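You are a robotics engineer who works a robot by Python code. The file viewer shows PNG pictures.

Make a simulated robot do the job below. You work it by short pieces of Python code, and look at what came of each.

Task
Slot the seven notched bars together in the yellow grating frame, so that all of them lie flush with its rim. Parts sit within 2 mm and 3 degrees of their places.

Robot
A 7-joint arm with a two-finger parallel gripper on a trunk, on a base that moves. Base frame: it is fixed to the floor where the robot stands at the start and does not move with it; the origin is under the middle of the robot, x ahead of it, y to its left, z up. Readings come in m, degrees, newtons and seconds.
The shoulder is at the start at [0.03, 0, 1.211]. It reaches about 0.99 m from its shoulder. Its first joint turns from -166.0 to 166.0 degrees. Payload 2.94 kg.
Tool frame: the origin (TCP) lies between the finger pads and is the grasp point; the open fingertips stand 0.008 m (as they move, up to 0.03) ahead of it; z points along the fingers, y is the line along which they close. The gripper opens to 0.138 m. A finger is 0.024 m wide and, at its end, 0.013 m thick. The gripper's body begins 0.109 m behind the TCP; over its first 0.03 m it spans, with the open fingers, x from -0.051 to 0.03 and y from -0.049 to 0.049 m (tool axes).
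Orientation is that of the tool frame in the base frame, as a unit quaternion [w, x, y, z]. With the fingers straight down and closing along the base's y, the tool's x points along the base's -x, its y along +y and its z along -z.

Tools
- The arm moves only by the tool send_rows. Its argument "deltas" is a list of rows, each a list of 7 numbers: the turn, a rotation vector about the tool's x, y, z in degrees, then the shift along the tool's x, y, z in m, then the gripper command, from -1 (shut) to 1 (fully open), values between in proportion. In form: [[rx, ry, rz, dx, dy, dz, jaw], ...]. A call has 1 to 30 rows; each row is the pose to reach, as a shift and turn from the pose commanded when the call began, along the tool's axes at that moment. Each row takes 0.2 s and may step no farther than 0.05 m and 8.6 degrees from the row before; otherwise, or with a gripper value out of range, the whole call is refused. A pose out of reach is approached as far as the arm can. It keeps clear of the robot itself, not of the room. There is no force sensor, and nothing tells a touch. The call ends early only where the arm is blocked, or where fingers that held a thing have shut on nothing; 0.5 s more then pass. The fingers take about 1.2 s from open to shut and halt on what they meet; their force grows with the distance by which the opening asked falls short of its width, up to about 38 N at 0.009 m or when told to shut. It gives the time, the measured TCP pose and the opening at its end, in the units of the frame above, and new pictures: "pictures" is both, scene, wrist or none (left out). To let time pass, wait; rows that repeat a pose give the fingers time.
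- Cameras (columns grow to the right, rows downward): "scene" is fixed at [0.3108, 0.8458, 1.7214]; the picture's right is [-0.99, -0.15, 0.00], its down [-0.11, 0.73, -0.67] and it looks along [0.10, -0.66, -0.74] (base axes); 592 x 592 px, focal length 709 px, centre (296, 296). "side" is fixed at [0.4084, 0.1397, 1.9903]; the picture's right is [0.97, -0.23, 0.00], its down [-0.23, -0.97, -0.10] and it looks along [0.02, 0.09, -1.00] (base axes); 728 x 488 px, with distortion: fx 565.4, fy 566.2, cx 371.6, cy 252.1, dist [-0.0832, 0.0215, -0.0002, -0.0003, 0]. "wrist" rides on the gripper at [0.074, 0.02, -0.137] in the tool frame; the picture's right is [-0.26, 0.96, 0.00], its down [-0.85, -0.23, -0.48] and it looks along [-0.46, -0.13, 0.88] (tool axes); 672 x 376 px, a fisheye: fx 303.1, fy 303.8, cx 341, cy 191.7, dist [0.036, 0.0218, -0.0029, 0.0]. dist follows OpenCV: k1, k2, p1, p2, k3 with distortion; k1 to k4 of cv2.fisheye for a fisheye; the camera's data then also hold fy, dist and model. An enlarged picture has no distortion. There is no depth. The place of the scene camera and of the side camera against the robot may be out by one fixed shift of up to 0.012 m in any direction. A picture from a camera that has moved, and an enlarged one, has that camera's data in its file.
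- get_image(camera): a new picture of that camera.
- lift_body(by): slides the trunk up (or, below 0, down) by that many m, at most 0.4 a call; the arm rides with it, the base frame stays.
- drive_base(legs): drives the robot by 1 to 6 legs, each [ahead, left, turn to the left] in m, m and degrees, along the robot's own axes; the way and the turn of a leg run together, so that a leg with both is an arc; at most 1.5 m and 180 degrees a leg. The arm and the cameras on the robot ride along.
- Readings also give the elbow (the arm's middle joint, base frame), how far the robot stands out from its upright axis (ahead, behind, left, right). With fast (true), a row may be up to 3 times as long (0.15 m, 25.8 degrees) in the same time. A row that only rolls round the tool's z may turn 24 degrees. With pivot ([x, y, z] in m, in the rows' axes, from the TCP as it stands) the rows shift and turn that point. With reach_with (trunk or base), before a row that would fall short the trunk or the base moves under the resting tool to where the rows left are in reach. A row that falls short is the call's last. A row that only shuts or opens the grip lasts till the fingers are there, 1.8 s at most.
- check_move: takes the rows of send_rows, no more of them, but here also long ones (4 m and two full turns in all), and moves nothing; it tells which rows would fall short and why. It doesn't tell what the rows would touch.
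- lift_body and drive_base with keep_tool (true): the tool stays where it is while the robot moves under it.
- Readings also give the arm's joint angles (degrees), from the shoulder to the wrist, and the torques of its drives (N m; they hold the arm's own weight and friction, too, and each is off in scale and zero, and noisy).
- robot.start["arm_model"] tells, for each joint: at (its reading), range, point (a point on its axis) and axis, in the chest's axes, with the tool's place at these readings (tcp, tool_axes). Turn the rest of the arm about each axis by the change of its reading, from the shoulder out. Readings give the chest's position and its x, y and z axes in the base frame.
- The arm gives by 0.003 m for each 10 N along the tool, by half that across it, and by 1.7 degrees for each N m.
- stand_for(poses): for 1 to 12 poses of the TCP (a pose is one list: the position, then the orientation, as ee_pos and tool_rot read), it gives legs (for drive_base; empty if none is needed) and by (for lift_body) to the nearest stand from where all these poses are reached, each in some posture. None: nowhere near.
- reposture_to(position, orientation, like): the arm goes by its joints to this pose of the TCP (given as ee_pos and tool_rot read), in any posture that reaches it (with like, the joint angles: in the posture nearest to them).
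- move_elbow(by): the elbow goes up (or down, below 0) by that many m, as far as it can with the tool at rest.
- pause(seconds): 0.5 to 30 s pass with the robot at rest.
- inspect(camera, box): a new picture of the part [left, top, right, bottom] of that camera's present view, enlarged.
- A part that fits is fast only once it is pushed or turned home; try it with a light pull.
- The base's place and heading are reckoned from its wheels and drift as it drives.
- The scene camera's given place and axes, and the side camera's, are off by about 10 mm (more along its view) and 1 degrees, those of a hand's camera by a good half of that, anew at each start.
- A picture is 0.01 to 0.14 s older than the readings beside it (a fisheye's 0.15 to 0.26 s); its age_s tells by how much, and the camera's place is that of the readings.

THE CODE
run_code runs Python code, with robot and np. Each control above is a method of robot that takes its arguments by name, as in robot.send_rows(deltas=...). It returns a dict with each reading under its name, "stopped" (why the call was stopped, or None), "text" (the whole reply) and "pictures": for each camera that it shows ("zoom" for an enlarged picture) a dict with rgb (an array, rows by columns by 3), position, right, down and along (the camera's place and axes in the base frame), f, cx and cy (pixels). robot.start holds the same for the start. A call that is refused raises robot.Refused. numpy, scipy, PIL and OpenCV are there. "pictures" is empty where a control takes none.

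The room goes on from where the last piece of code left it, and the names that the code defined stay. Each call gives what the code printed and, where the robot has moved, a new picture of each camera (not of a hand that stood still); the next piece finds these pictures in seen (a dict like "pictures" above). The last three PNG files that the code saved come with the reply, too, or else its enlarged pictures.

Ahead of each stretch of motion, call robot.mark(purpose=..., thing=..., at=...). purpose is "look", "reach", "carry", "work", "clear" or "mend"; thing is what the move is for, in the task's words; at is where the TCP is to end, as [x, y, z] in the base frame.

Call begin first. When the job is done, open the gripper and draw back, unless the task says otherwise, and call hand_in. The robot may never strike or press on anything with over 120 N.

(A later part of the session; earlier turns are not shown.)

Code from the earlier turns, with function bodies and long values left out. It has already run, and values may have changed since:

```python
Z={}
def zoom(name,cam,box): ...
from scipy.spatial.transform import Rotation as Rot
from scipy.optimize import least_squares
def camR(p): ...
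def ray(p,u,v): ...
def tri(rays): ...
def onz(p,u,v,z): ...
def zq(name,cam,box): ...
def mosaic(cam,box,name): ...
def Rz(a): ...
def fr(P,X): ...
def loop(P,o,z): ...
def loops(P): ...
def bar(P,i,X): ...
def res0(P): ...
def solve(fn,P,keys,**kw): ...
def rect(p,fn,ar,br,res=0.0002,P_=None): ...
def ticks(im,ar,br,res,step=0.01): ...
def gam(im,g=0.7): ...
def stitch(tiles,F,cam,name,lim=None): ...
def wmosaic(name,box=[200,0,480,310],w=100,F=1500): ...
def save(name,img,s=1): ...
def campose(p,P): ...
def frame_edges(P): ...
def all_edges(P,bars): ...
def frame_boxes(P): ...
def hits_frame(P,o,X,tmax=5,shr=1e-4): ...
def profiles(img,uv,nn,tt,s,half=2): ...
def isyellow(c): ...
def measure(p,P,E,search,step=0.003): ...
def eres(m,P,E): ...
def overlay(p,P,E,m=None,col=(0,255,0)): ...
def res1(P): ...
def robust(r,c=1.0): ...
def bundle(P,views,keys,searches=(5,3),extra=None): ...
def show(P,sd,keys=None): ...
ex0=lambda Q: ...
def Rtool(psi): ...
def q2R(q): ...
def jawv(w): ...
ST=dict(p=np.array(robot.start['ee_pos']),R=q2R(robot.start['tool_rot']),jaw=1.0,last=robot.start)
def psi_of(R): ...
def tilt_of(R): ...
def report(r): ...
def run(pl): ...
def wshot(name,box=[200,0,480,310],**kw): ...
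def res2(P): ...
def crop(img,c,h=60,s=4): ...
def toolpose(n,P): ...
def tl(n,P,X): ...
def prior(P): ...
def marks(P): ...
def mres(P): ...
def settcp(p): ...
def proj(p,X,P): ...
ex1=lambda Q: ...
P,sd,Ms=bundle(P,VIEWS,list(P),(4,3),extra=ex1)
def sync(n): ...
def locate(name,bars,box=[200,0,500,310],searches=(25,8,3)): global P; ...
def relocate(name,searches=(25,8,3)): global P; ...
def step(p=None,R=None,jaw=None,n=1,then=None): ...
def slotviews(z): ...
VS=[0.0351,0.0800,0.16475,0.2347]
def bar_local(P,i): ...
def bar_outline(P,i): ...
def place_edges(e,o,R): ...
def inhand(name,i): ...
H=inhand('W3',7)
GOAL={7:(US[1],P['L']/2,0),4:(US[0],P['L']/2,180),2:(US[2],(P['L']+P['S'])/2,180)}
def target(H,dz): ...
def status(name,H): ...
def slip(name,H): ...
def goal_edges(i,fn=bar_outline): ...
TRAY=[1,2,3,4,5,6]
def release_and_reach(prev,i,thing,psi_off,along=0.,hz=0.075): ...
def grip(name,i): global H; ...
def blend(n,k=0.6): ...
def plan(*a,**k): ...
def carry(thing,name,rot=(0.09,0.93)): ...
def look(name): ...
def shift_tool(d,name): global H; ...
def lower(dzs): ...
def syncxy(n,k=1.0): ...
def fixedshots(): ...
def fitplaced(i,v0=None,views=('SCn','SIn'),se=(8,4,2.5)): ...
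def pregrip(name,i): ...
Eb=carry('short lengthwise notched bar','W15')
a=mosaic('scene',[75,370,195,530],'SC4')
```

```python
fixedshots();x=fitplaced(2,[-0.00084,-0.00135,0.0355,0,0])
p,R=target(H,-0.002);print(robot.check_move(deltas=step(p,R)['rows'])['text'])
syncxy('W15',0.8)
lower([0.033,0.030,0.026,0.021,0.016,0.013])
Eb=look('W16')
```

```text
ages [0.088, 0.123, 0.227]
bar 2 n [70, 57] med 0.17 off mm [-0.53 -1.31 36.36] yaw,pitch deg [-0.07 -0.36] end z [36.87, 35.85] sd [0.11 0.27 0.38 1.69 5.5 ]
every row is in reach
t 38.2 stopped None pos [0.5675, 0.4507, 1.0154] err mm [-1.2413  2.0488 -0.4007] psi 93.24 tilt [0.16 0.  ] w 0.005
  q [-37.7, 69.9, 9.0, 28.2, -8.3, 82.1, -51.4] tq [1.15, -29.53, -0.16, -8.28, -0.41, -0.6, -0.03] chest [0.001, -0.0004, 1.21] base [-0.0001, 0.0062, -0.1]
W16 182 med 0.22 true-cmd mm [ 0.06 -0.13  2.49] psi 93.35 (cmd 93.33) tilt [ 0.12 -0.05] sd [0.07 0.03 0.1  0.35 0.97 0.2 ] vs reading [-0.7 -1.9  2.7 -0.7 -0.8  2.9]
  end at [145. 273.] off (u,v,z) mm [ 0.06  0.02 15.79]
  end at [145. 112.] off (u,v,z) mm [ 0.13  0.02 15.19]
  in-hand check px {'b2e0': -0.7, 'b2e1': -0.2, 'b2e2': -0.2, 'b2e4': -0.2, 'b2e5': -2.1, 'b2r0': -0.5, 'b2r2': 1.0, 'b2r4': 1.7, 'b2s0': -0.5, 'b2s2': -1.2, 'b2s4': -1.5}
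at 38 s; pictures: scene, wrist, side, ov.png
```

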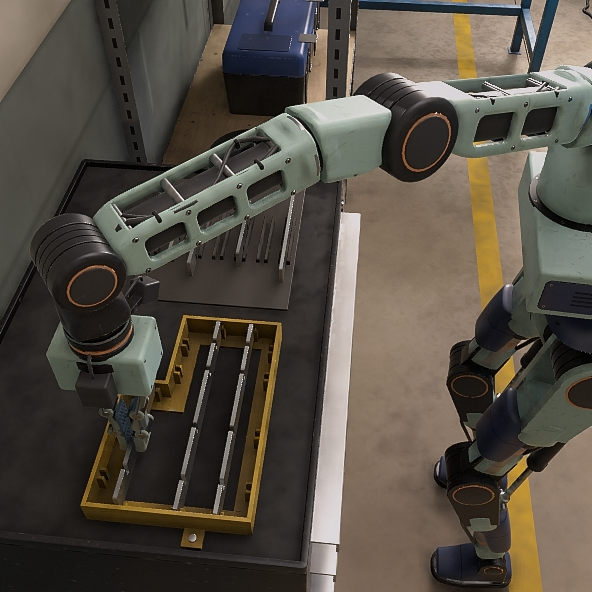

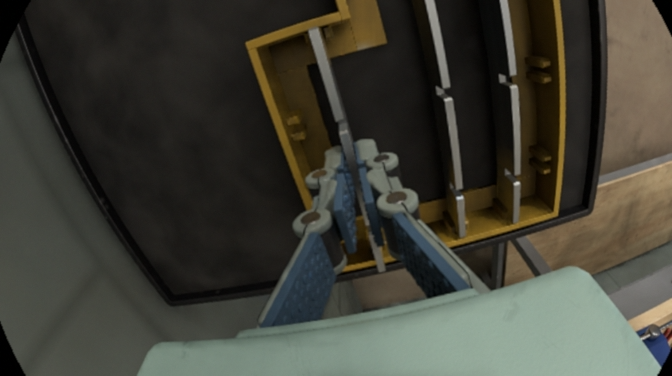

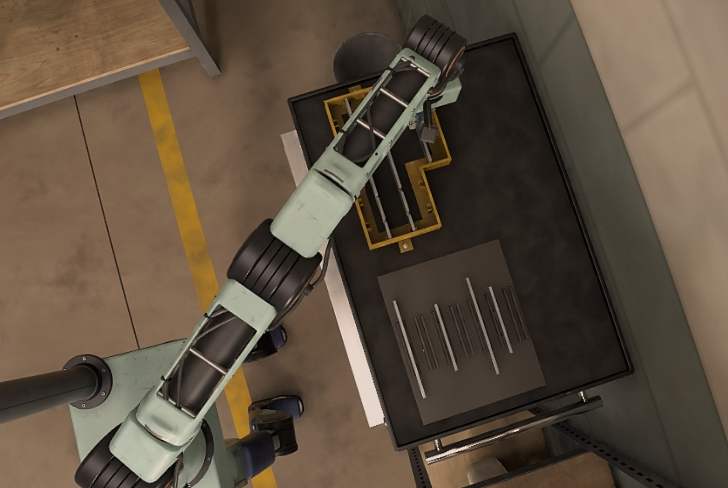

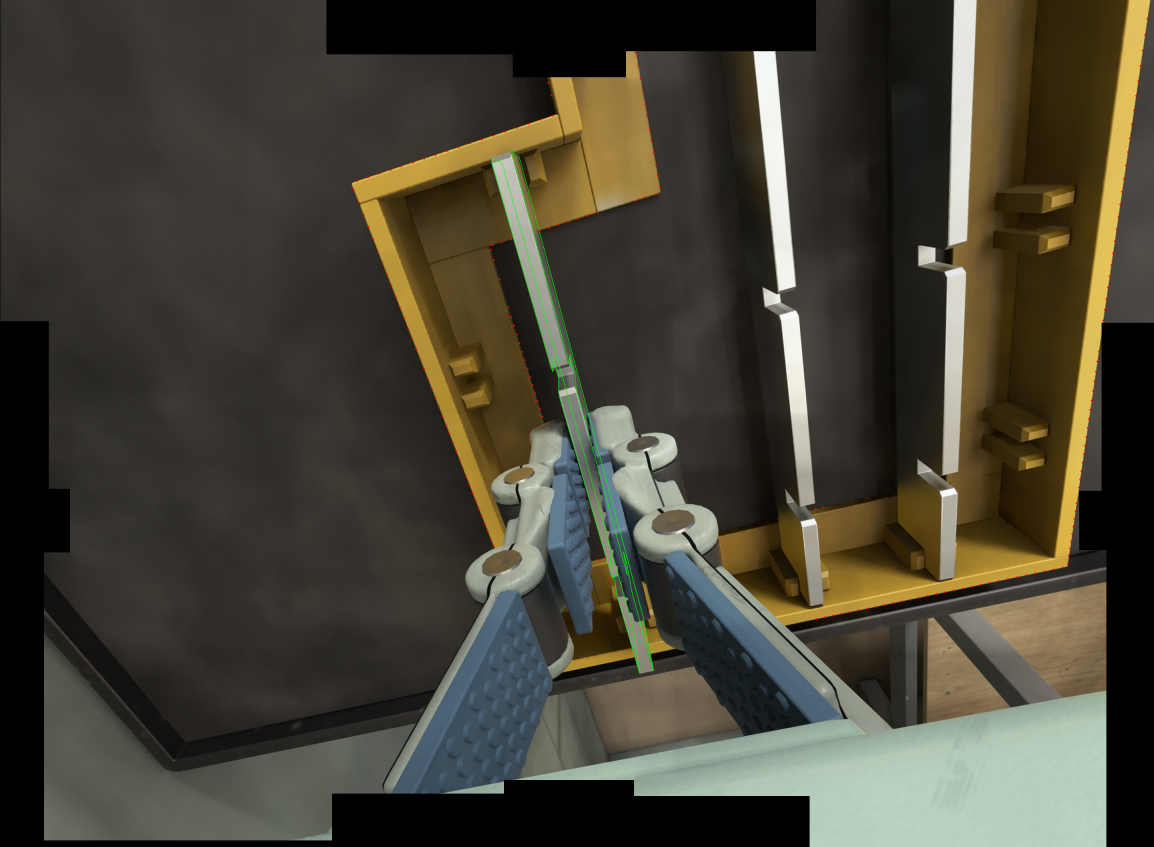

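```python
robot.mark(purpose='work',thing='short lengthwise notched bar',at=[float(x) for x in target(H,0)[0]])
lower([0.008,0.003,-0.001,-0.002])
Eb=look('W17')
fixedshots();x=fitplaced(2)
```

```text
t 39.2 stopped None pos [0.5685, 0.4501, 1.0026] err mm [-0.2413  1.4488  1.7993] psi 93.32 tilt [ 0.09 -0.24] w 0.005
  q [-37.7, 69.9, 8.8, 30.3, -8.5, 79.9, -51.1] tq [0.42, -26.17, -0.04, -6.94, -0.32, 0.21, -0.02] chest [0.0009, -0.0005, 1.2101] base [-0.0001, 0.0062, -0.1]
W17 103 med 0.19 true-cmd mm [ 0.12 -0.3   2.32] psi 93.27 (cmd 93.33) tilt [ 0.12 -0.07] sd [0.06 0.03 0.1  0.81 1.15 0.46] vs reading [-0.1 -1.  -0.8 -0.5  3.8  3.1]
  end at [145. 273.] off (u,v,z) mm [ 0.24 -0.15  0.62]
  end at [145. 112.] off (u,v,z) mm [ 0.06 -0.15  0.01]
  in-hand check px {'b2e0': -0.6, 'b2e1': -0.3, 'b2e2': -0.1, 'b2e4': -0.1, 'b2e5': -2.2, 'b2r0': -2.3, 'b2r2': 2.2, 'b2r4': 3.1, 'b2s0': -1.0, 'b2s2': -2.2, 'b2s4': -3.1}
ages [0.125, 0.093, 0.231]
bar 2 n [62, 55] med 0.23 off mm [ 0.21 -0.45  0.64] yaw,pitch deg [-0.06  0.07] end z [0.54, 0.74] sd [0.08 0.21 0.32 1.71 6.54]
at 39 s; pictures: scene, wrist, side, ov.png
```

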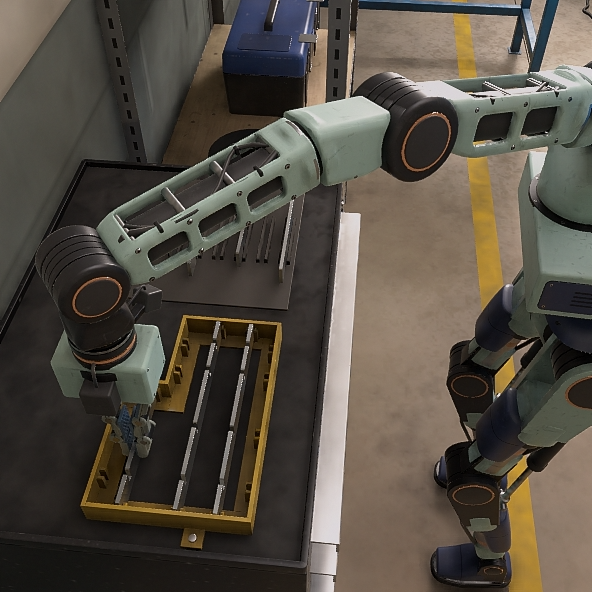

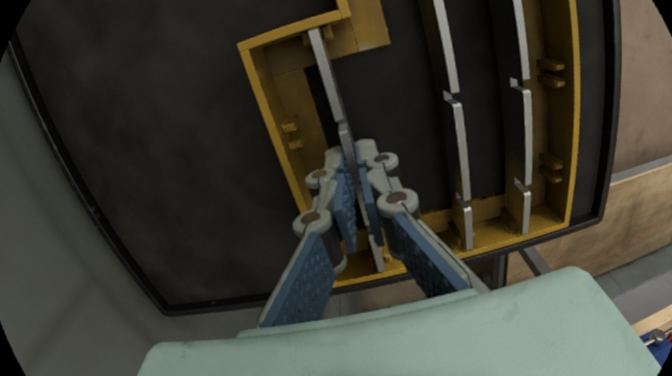

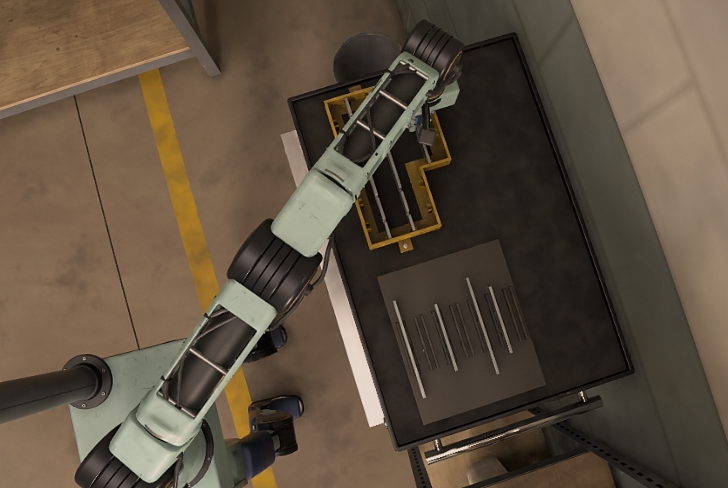

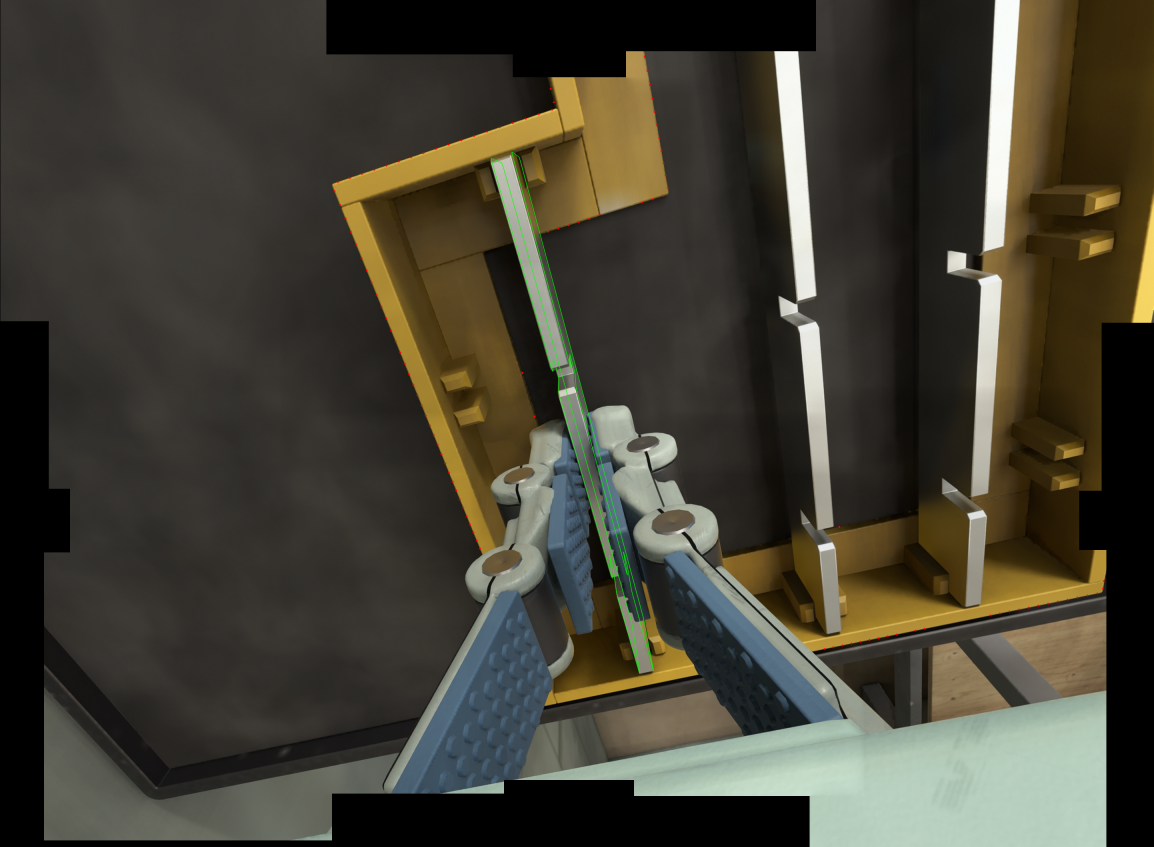

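```python
GOAL.update({1:(P['W1']/2,VS[2],-90),5:(P['W1']/2,VS[3],90),6:(P['W2']/2,VS[1],-90),3:(P['W2']/2,VS[0],90)})
ST['p']=ST['p']+[0.0007,0.0007,0]
g=release_and_reach('short lengthwise notched bar',1,'first long cross bar',90,along=0.013)
pregrip('W18',1)
fixedshots()
for i in(7,4,2):fitplaced(i)
E={}
for i in TRAY:E.update(place_edges(bar_outline(P,i),bar(P,i,[0,0,0])[0],Rz(P[f'b{i}a'])))
relocate('W8',(25,8,3))
save('chk',overlay(Z['W8'],P,E),0.5)
```

```text
t 39.9 stopped None pos [0.5681, 0.4495, 1.0005] err mm [-1.3413  0.1488 -0.3007] psi 93.32 tilt [ 0.09 -0.24] w 0.0219
  q [-37.7, 70.3, 8.8, 29.8, -8.5, 80.0, -51.1] tq [0.58, -28.2, 0.51, -6.96, 0.02, -0.19, -0.07] chest [0.001, -0.0006, 1.21] base [-0.0001, 0.0062, -0.1]
[[ 0.5694  0.4494  1.0095 93.3308 -0.6812]
 [ 0.5694  0.4494  1.0277 93.3308 -0.6812]
 [ 0.5686  0.4465  1.0546 93.3308 -0.6812]
 [ 0.5586  0.4133  1.0672 93.3334 -0.6812]
 [ 0.5468  0.3743  1.0723 93.3391 -0.6812]
 [ 0.535   0.3351  1.0749 93.345  -0.6812]
 [ 0.5231  0.2958  1.0762 93.3509 -0.6812]
 [ 0.5113  0.2565  1.0767 93.3567 -0.6812]
 [ 0.4994  0.2172  1.0765 93.3626 -0.6812]
 [ 0.4875  0.178   1.0755 93.3684 -0.6812]
 [ 0.4757  0.1387  1.0731 93.3743 -0.6812]
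 [ 0.464   0.0998  1.0679 93.3795 -0.6812]
 [ 0.4545  0.0683  1.0541 93.3805 -0.6812]
 [ 0.4541  0.0672  1.0275 93.3805 -0.6812]
 [ 0.4541  0.0672  1.0103 93.3805 -0.6812]
 [ 0.4541  0.0672  1.0026 93.3805 -0.6812]]
t 43.5 stopped None pos [0.4524, 0.0674, 1.0015] err mm [-1.7338  0.1878 -1.0709] psi 93.32 tilt [ 0.08 -0.08] w 0.0219
  q [-4.4, 24.7, 5.5, 116.2, -3.5, 39.2, -81.2] tq [0.56, -16.42, 0.17, -5.47, -0.05, -0.04, -0.11] chest [-0.0013, 0.0005, 1.21] base [-0.0001, 0.0062, -0.1]
W18 337 med 0.30 true-cmd mm [ 0.05  0.46 -0.59] psi 93.23 (cmd 93.38) tilt [0.17 0.06] sd [0.01 0.07 0.07 0.48 0.45 0.23] vs reading [-0.5  0.1 -0.2  1.3  1.6 -0.1]
bar in tool mm [13.49  0.03 10.37]
ages [0.121, 0.089, 0.227]
bar 7 n [254, 246] med 0.16 off mm [ 0.23 -0.12  0.18] yaw,pitch deg [0.01 0.05] end z [0.07, 0.29] sd [0.02 0.07 0.11 0.23 0.91]
bar 4 n [254, 246] med 0.16 off mm [0.36 0.46 0.19] yaw,pitch deg [ 0.01 -0.07] end z [0.34, 0.03] sd [0.02 0.07 0.11 0.2  0.92]
bar 2 n [154, 153] med 0.19 off mm [ 0.29 -0.5   0.28] yaw,pitch deg [-0.06 -0.  ] end z [0.29, 0.27] sd [0.04 0.07 0.12 0.6  1.83]
W8 551 med 0.22 true-cmd mm [ 0.78 -0.91  1.94] psi 93.33 (cmd 93.38) tilt [ 0.07 -0.09] sd [0.01 0.03 0.02 0.3  0.3  0.11] vs reading [ 0.7 -0.7  2.2  1.4  0.8 -0.8]
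at 44 s; pictures: scene, wrist, side, ov.png, chk.png
```

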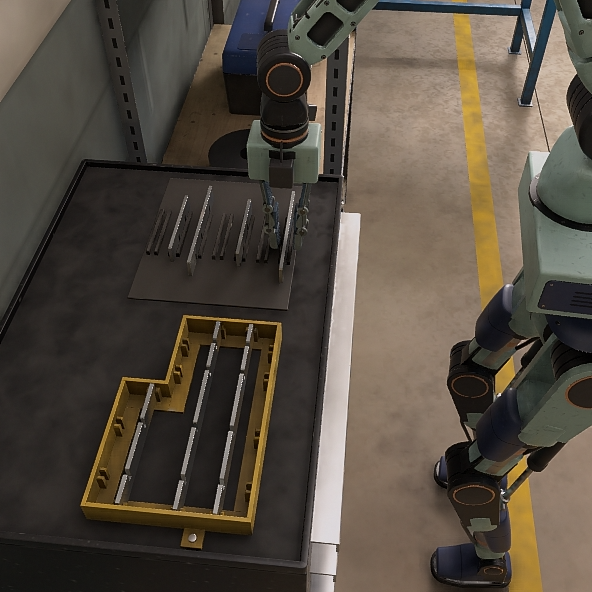

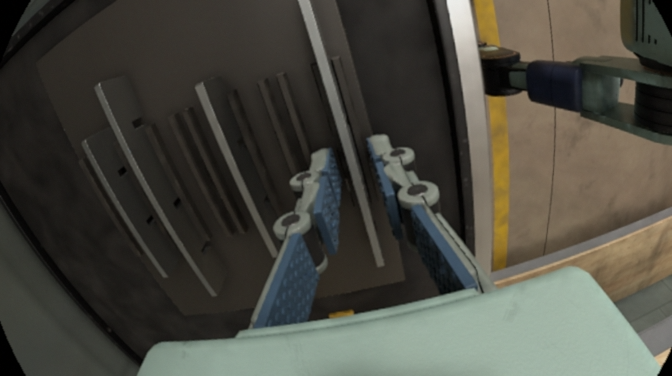

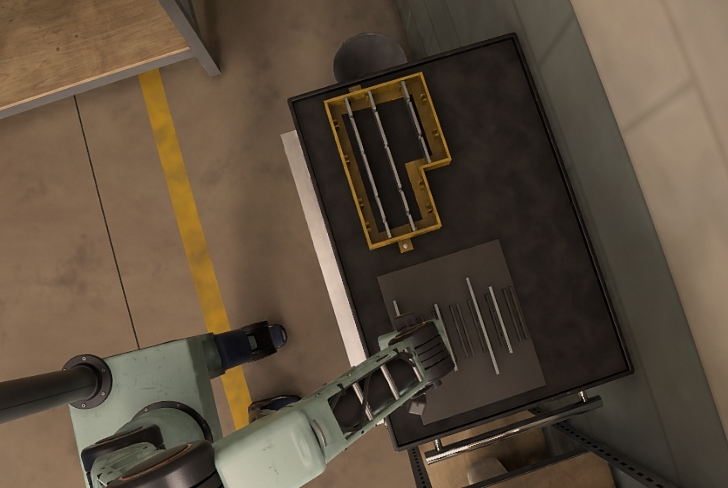

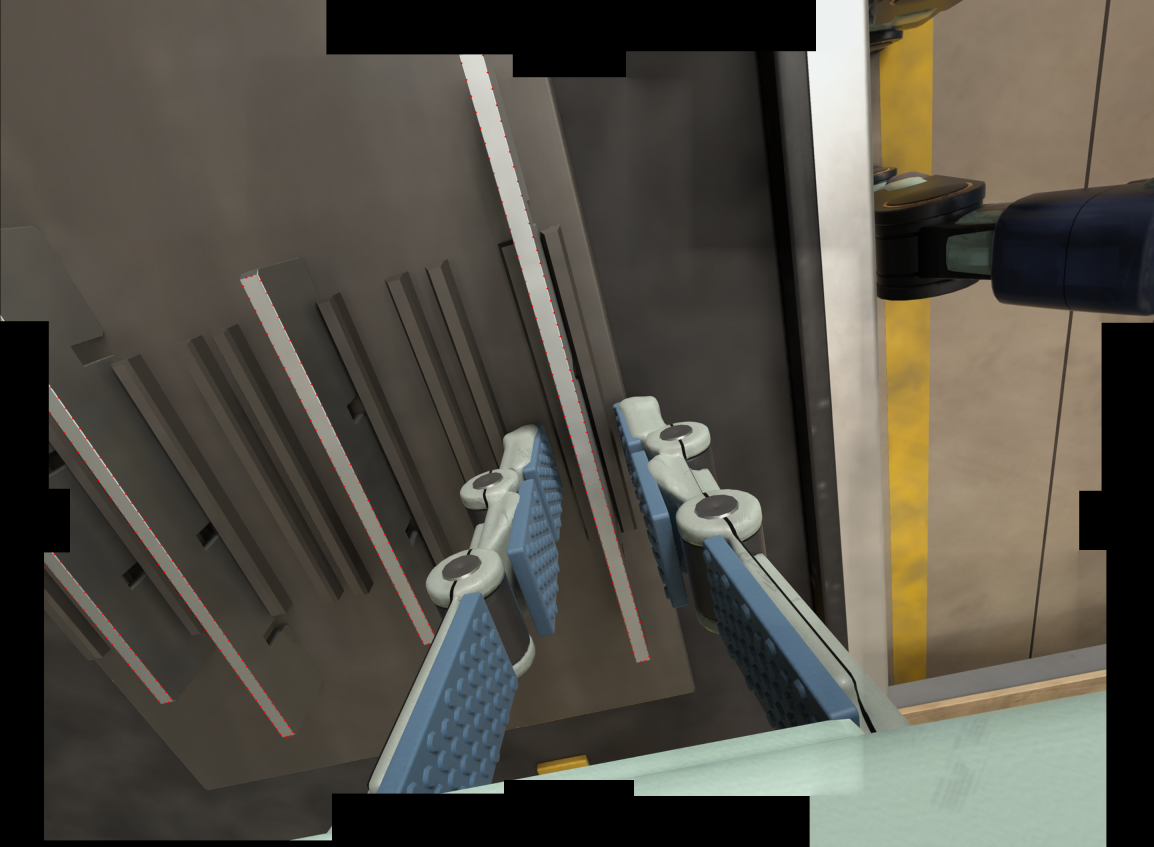

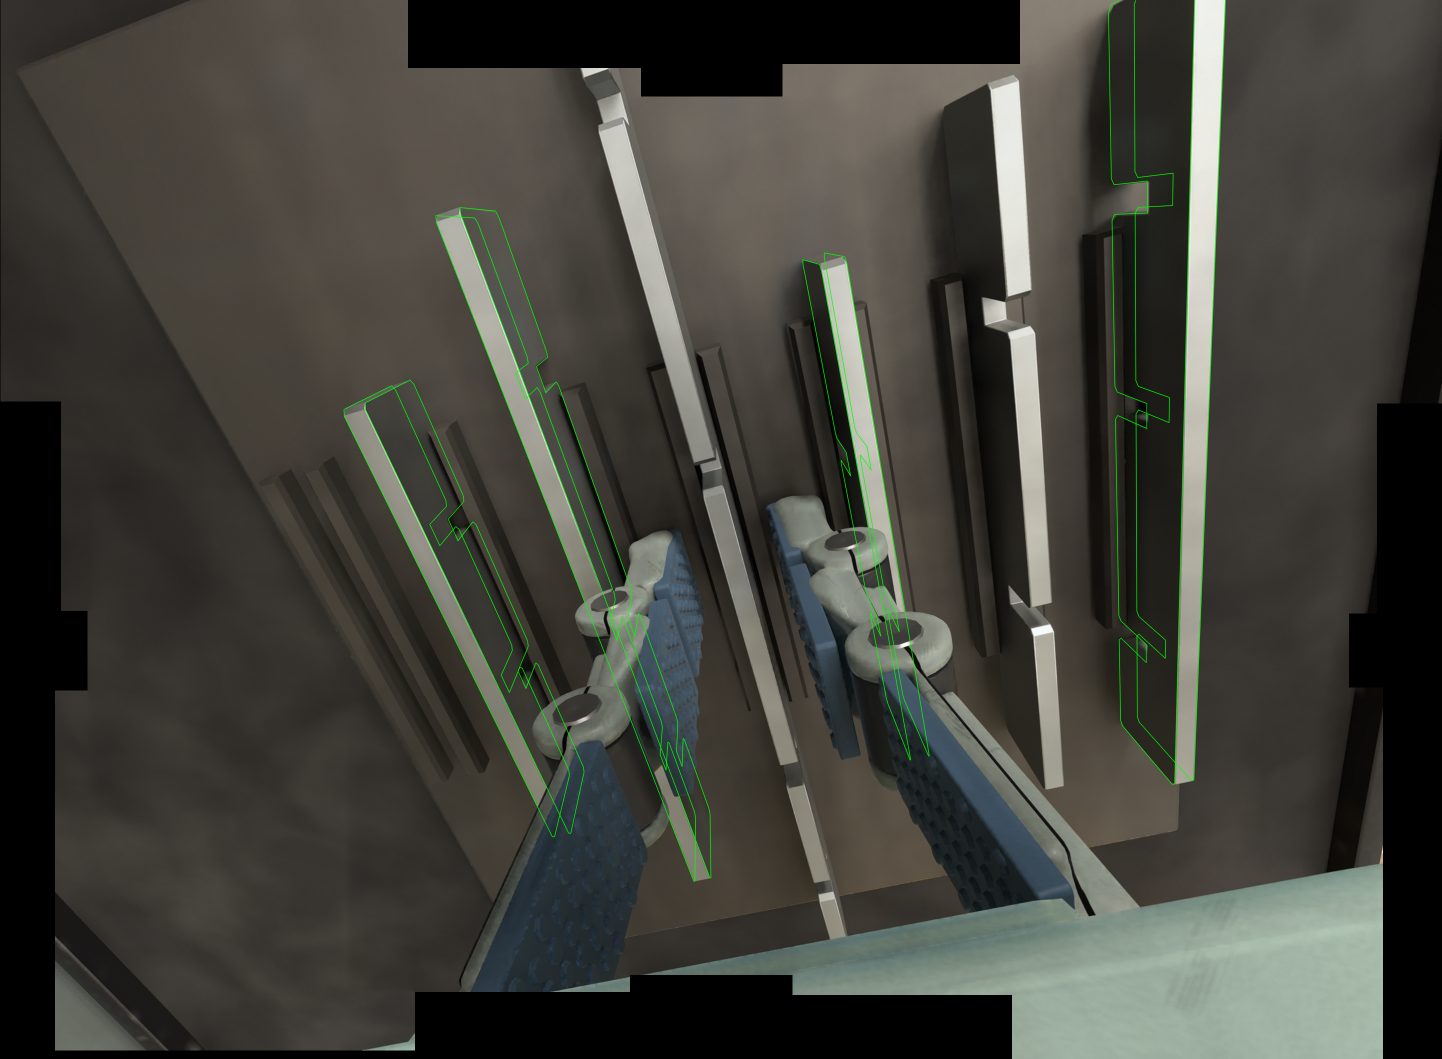

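```python
for i in(1,5,6,3): GOAL[i]=(GOAL[i][0]+0.00015,)+GOAL[i][1:]
grip('W19',1)
assert 0.003<ST['last']['width']<0.006 and abs(H['o'][1])<0.001
blend('W19')
Eb=carry('first long cross bar','W20')
fixedshots()
o,R=toolpose('W20',P)
def offs(name):
    o,R=toolpose(name,P);u,v,a=GOAL[H['i']];RF=Rz(P['fa']);d=RF.T@(o+R@H['o']-fr(P,[u,v,0])[0]);rv=Rot.from_matrix((RF@Rz(np.radians(a))).T@R@H['R']).as_rotvec()
    return np.r_[d,rv[2],rv[0]]
print(offs('W20')*1000);x=fitplaced(1,offs('W20'))
save('SC4',overlay(Z['SCn'],P,Eb),0.7)
```

```text
t 44.4 stopped None pos [0.4526, 0.0673, 1.0015] err mm [-1.5338  0.0878 -1.0709] psi 93.32 tilt [ 0.08 -0.08] w 0.0049
  q [-4.4, 24.7, 5.5, 116.2, -3.5, 39.2, -81.2] tq [0.29, -15.6, 0.36, -5.34, 0.02, 0.04, -0.11] chest [-0.0013, 0.0006, 1.21] base [-0.0001, 0.0062, -0.1]
W19 221 med 0.25 true-cmd mm [ 0.44 -0.2  -1.2 ] psi 93.19 (cmd 93.38) tilt [ 0.1  -0.04] sd [0.07 0.09 0.23 0.86 0.98 0.62] vs reading [-0.2 -0.4 -0.9  0.1  0.6 -0.6]
in hand 150 med 0.44 corr [-0.03 -0.47 -0.22] pos [12.58 -0.03  9.78] axis [-1.      0.0005  0.0017] [('b1e0', np.float64(1.1)), ('b1e1', np.float64(0.1)), ('b1e1', np.float64(0.2))]
17 every row is in reach
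[[ 0.4544  0.0671  1.0111 93.2636 -1.    ]
 [ 0.4544  0.0671  1.0311 93.2636 -1.    ]
 [ 0.4553  0.0716  1.0606 91.9836 -1.    ]
 [ 0.4617  0.1019  1.0721 84.6723 -1.    ]
 [ 0.5219  0.3891  1.0712  5.3908 -1.    ]
 [ 0.5277  0.417   1.0632  3.363  -1.    ]
 [ 0.5281  0.4186  1.0446  3.363  -1.    ]
 [ 0.5281  0.4186  1.0363  3.363  -1.    ]]
t 48.2 stopped None pos [0.5245, 0.4186, 1.0368] err mm [-3.5502  0.0289  0.455 ] psi 3.32 tilt [-0.11 -0.  ] w 0.0049
  q [-42.8, 53.3, -5.3, 57.3, 4.4, 69.6, 34.7] tq [0.58, -26.47, -0.44, -7.83, -0.08, 0.08, -0.12] chest [-0.0012, 0.0007, 1.21] base [-0.0001, 0.0062, -0.1]
W20 311 med 0.27 true-cmd mm [-2.6  -1.08  0.79] psi 3.38 (cmd 3.36) tilt [0.01 0.08] sd [0.04 0.06 0.03 0.4  0.54 0.18] vs reading [ 0.6 -0.6  0.1  2.9  0.9  1. ]
  end at [  2. 165.] off (u,v,z) mm [-2.78 -0.94 36.09]
  end at [178. 165.] off (u,v,z) mm [-2.78 -0.89 35.56]
  in-hand check px {'b1e0': 1.1, 'b1e1': 0.1, 'b1r0': -0.5, 'b1s0': 1.0}
ages [0.12, 0.088, 0.225]
[-2.6872 -0.9221 35.8248  0.2821 -3.0071]
bar 1 n [149, 48] med 0.30 off mm [-2.92 -0.69 35.16] yaw,pitch deg [0.11 0.02] end z [35.12, 35.19] sd [0.11 0.04 0.06 0.79 1.28]
at 48 s; pictures: scene, wrist, side, ov.png, SC4.png
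```

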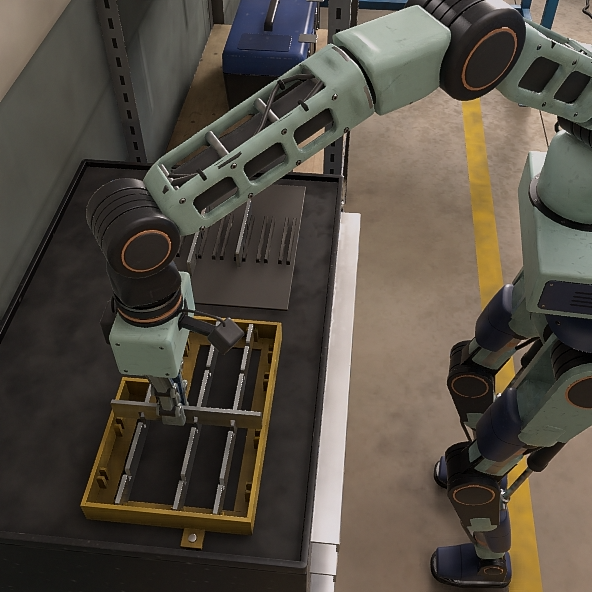

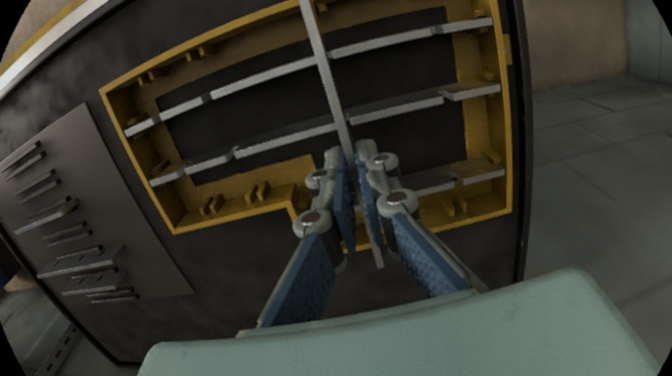

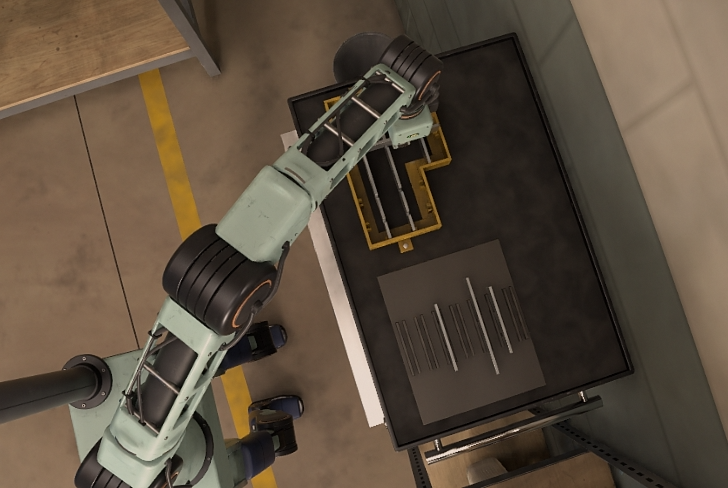

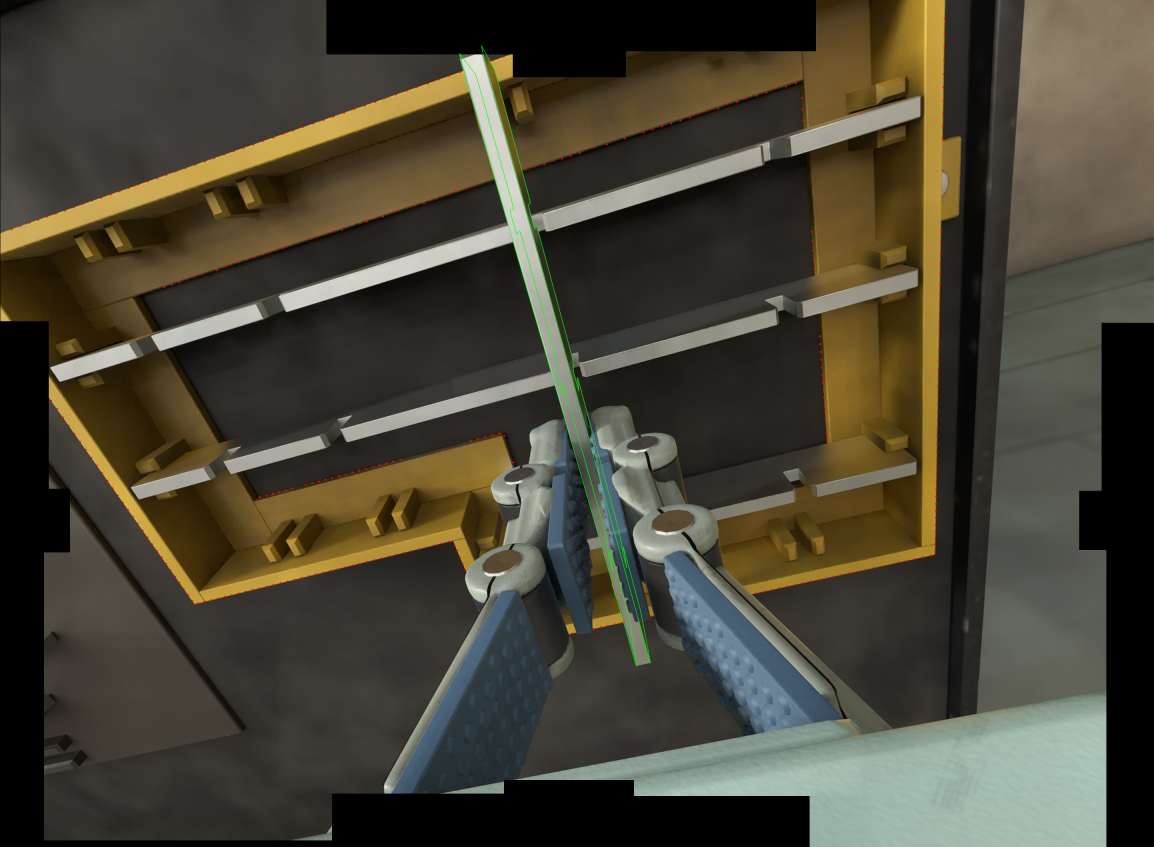

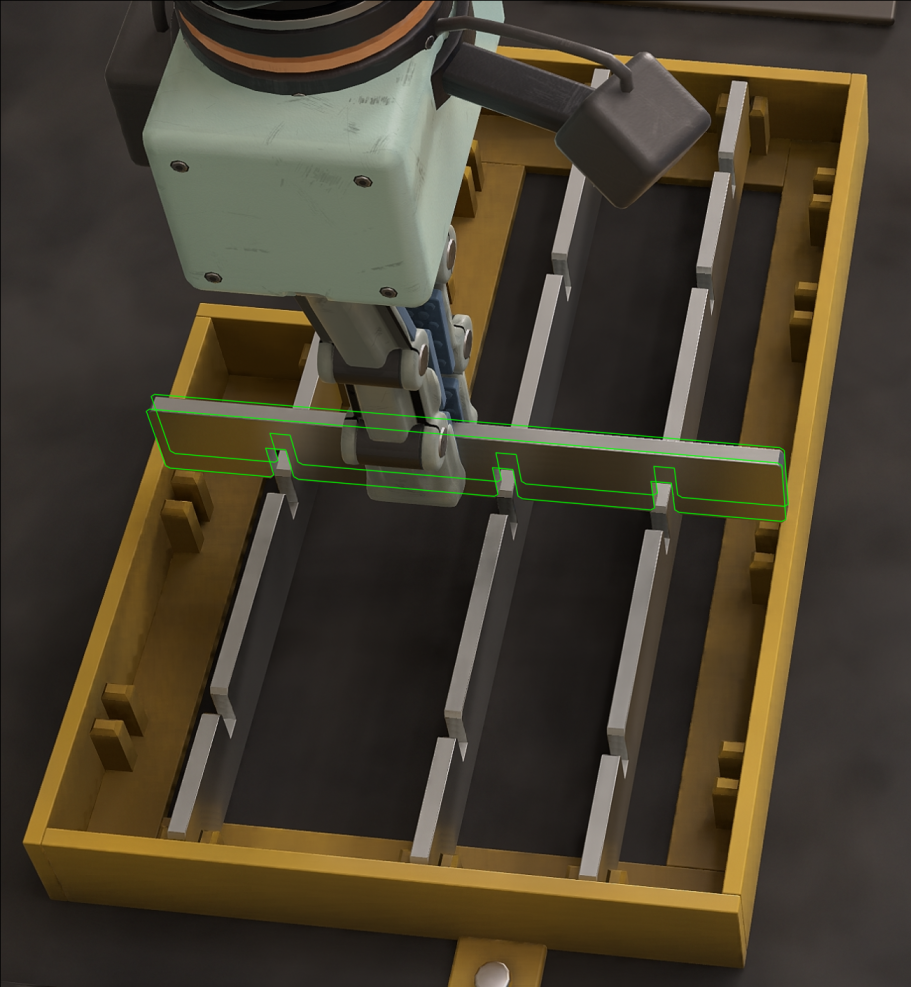

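```python
syncxy('W20',0.95)
lower([0.0335,0.030,0.026,0.022,0.018,0.015,0.012,0.009])
Eb=look('W21')
fixedshots();print(offs('W21')*1000);x=fitplaced(1,offs('W21')-[0,0,0.001,0,0])
save('SC4',Z['SCn']['rgb'][400:1000,100:1250])
```

```text
t 50.0 stopped None pos [0.5286, 0.4203, 1.0118] err mm [0.5498 1.7289 1.455 ] psi 3.44 tilt [0. 0.] w 0.0049
  q [-42.6, 55.5, -5.1, 57.3, 4.5, 67.5, 34.5] tq [0.32, -27.41, -0.51, -7.56, -0.02, -0.21, -0.09] chest [-0.0011, 0.0008, 1.21] base [-0.0001, 0.0062, -0.1]
W21 257 med 0.29 true-cmd mm [0.39 0.45 3.  ] psi 3.40 (cmd 3.36) tilt [-0.09 -0.02] sd [0.03 0.05 0.03 0.39 0.55 0.22] vs reading [-0.1 -0.7  2.1  1.8 -1.4  2.6]
  end at [  2. 165.] off (u,v,z) mm [ 0.36  0.29 12.14]
  end at [178. 165.] off (u,v,z) mm [ 0.36  0.41 11.89]
  in-hand check px {'b1e0': 1.1, 'b1e1': -0.4, 'b1r0': 0.1, 'b1s0': 0.2}
ages [0.098, 0.066, 0.237]
[ 0.4066  0.3995 12.0172  0.6369 -1.3918]
bar 1 n [150, 45] med 0.30 off mm [0.33 0.32 9.77] yaw,pitch deg [0.12 0.08] end z [9.65, 9.89] sd [0.12 0.04 0.07 0.86 1.44]
at 50 s; pictures: scene, wrist, side, ov.png, SC4.png
```

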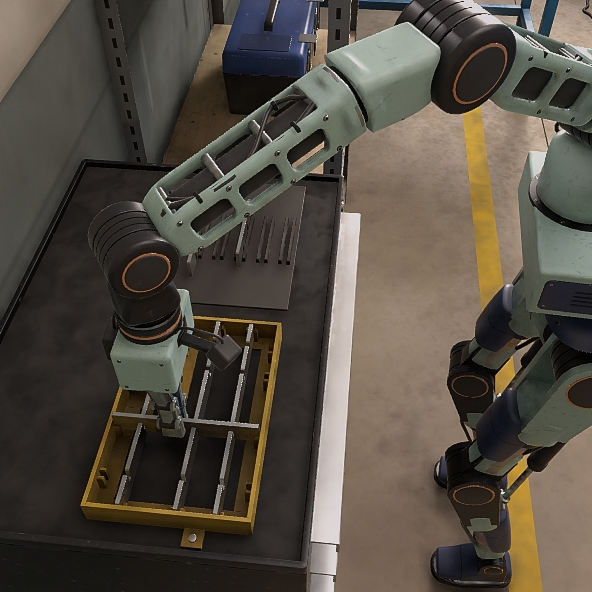

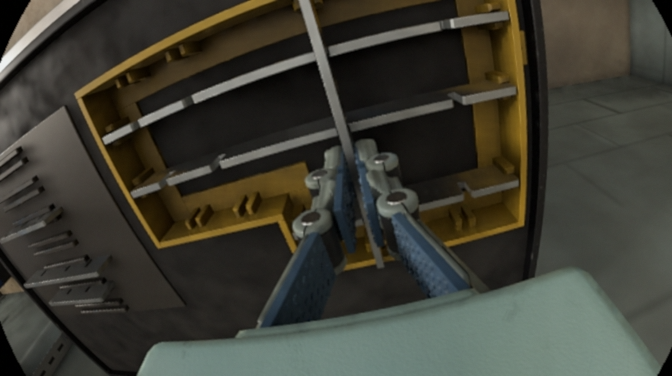

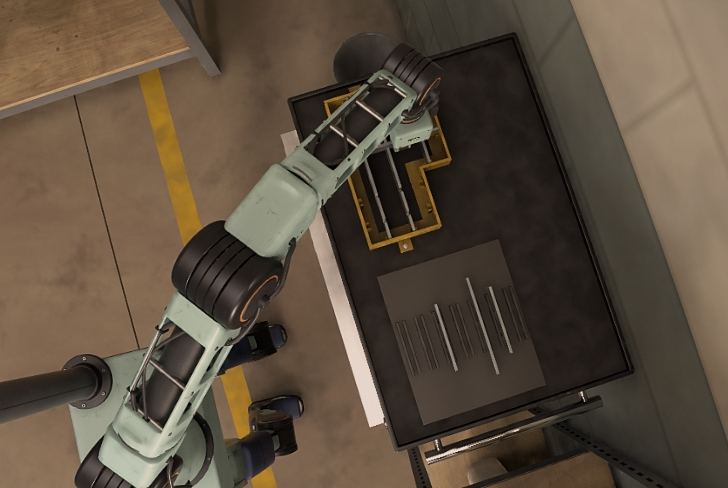

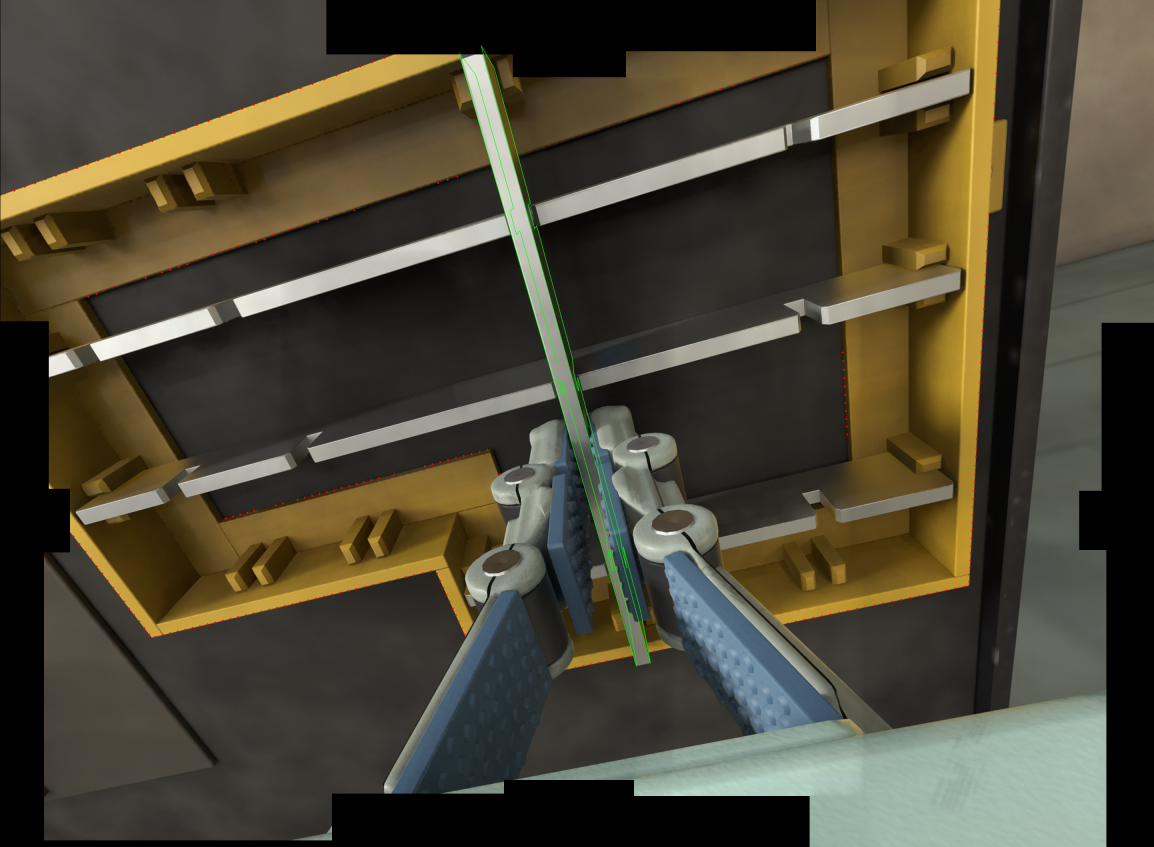

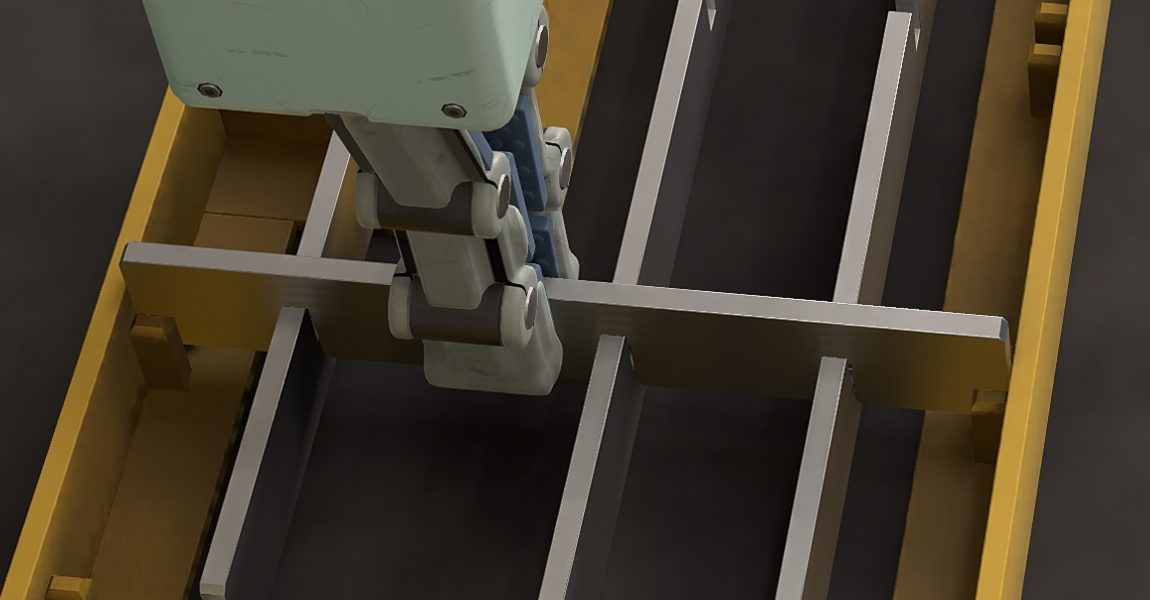

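```python
syncxy('W21',0.7)
robot.mark(purpose='work',thing='first long cross bar',at=[float(x) for x in target(H,0)[0]])
lower([0.005,0.001,-0.002,-0.003])
Eb=look('W22')
fixedshots();x=fitplaced(1)
save('SC4',Z['SCn']['rgb'][400:1000,100:1250])
```

```text
t 51.0 stopped None pos [0.528, 0.4206, 1.0017] err mm [-0.0502  2.0289  3.355 ] psi 3.44 tilt [0. 0.] w 0.0049
  q [-42.6, 56.2, -5.0, 57.7, 4.5, 66.4, 34.5] tq [0.05, -23.57, -0.41, -6.14, -0.05, -0.81, -0.1] chest [-0.0016, 0.0003, 1.2102] base [-0.0001, 0.0062, -0.1]
W22 264 med 0.20 true-cmd mm [0.47 0.44 3.19] psi 3.42 (cmd 3.36) tilt [-0.03  0.08] sd [0.02 0.05 0.03 0.37 0.49 0.24] vs reading [-0.  -1.4 -1.2 -0.3 -0.   1.5]
  end at [  2. 165.] off (u,v,z) mm [0.37 0.29 0.51]
  end at [178. 165.] off (u,v,z) mm [ 0.37  0.47 -0.05]
  in-hand check px {'b1e0': 1.1, 'b1e1': -0.3, 'b1r0': -0.0, 'b1s0': 0.1}
ages [0.096, 0.131, 0.235]
bar 1 n [150, 41] med 0.25 off mm [0.36 0.39 0.09] yaw,pitch deg [0.12 0.15] end z [-0.14, 0.32] sd [0.12 0.04 0.07 0.82 1.4 ]
at 51 s; pictures: scene, wrist, side, ov.png, SC4.png
```

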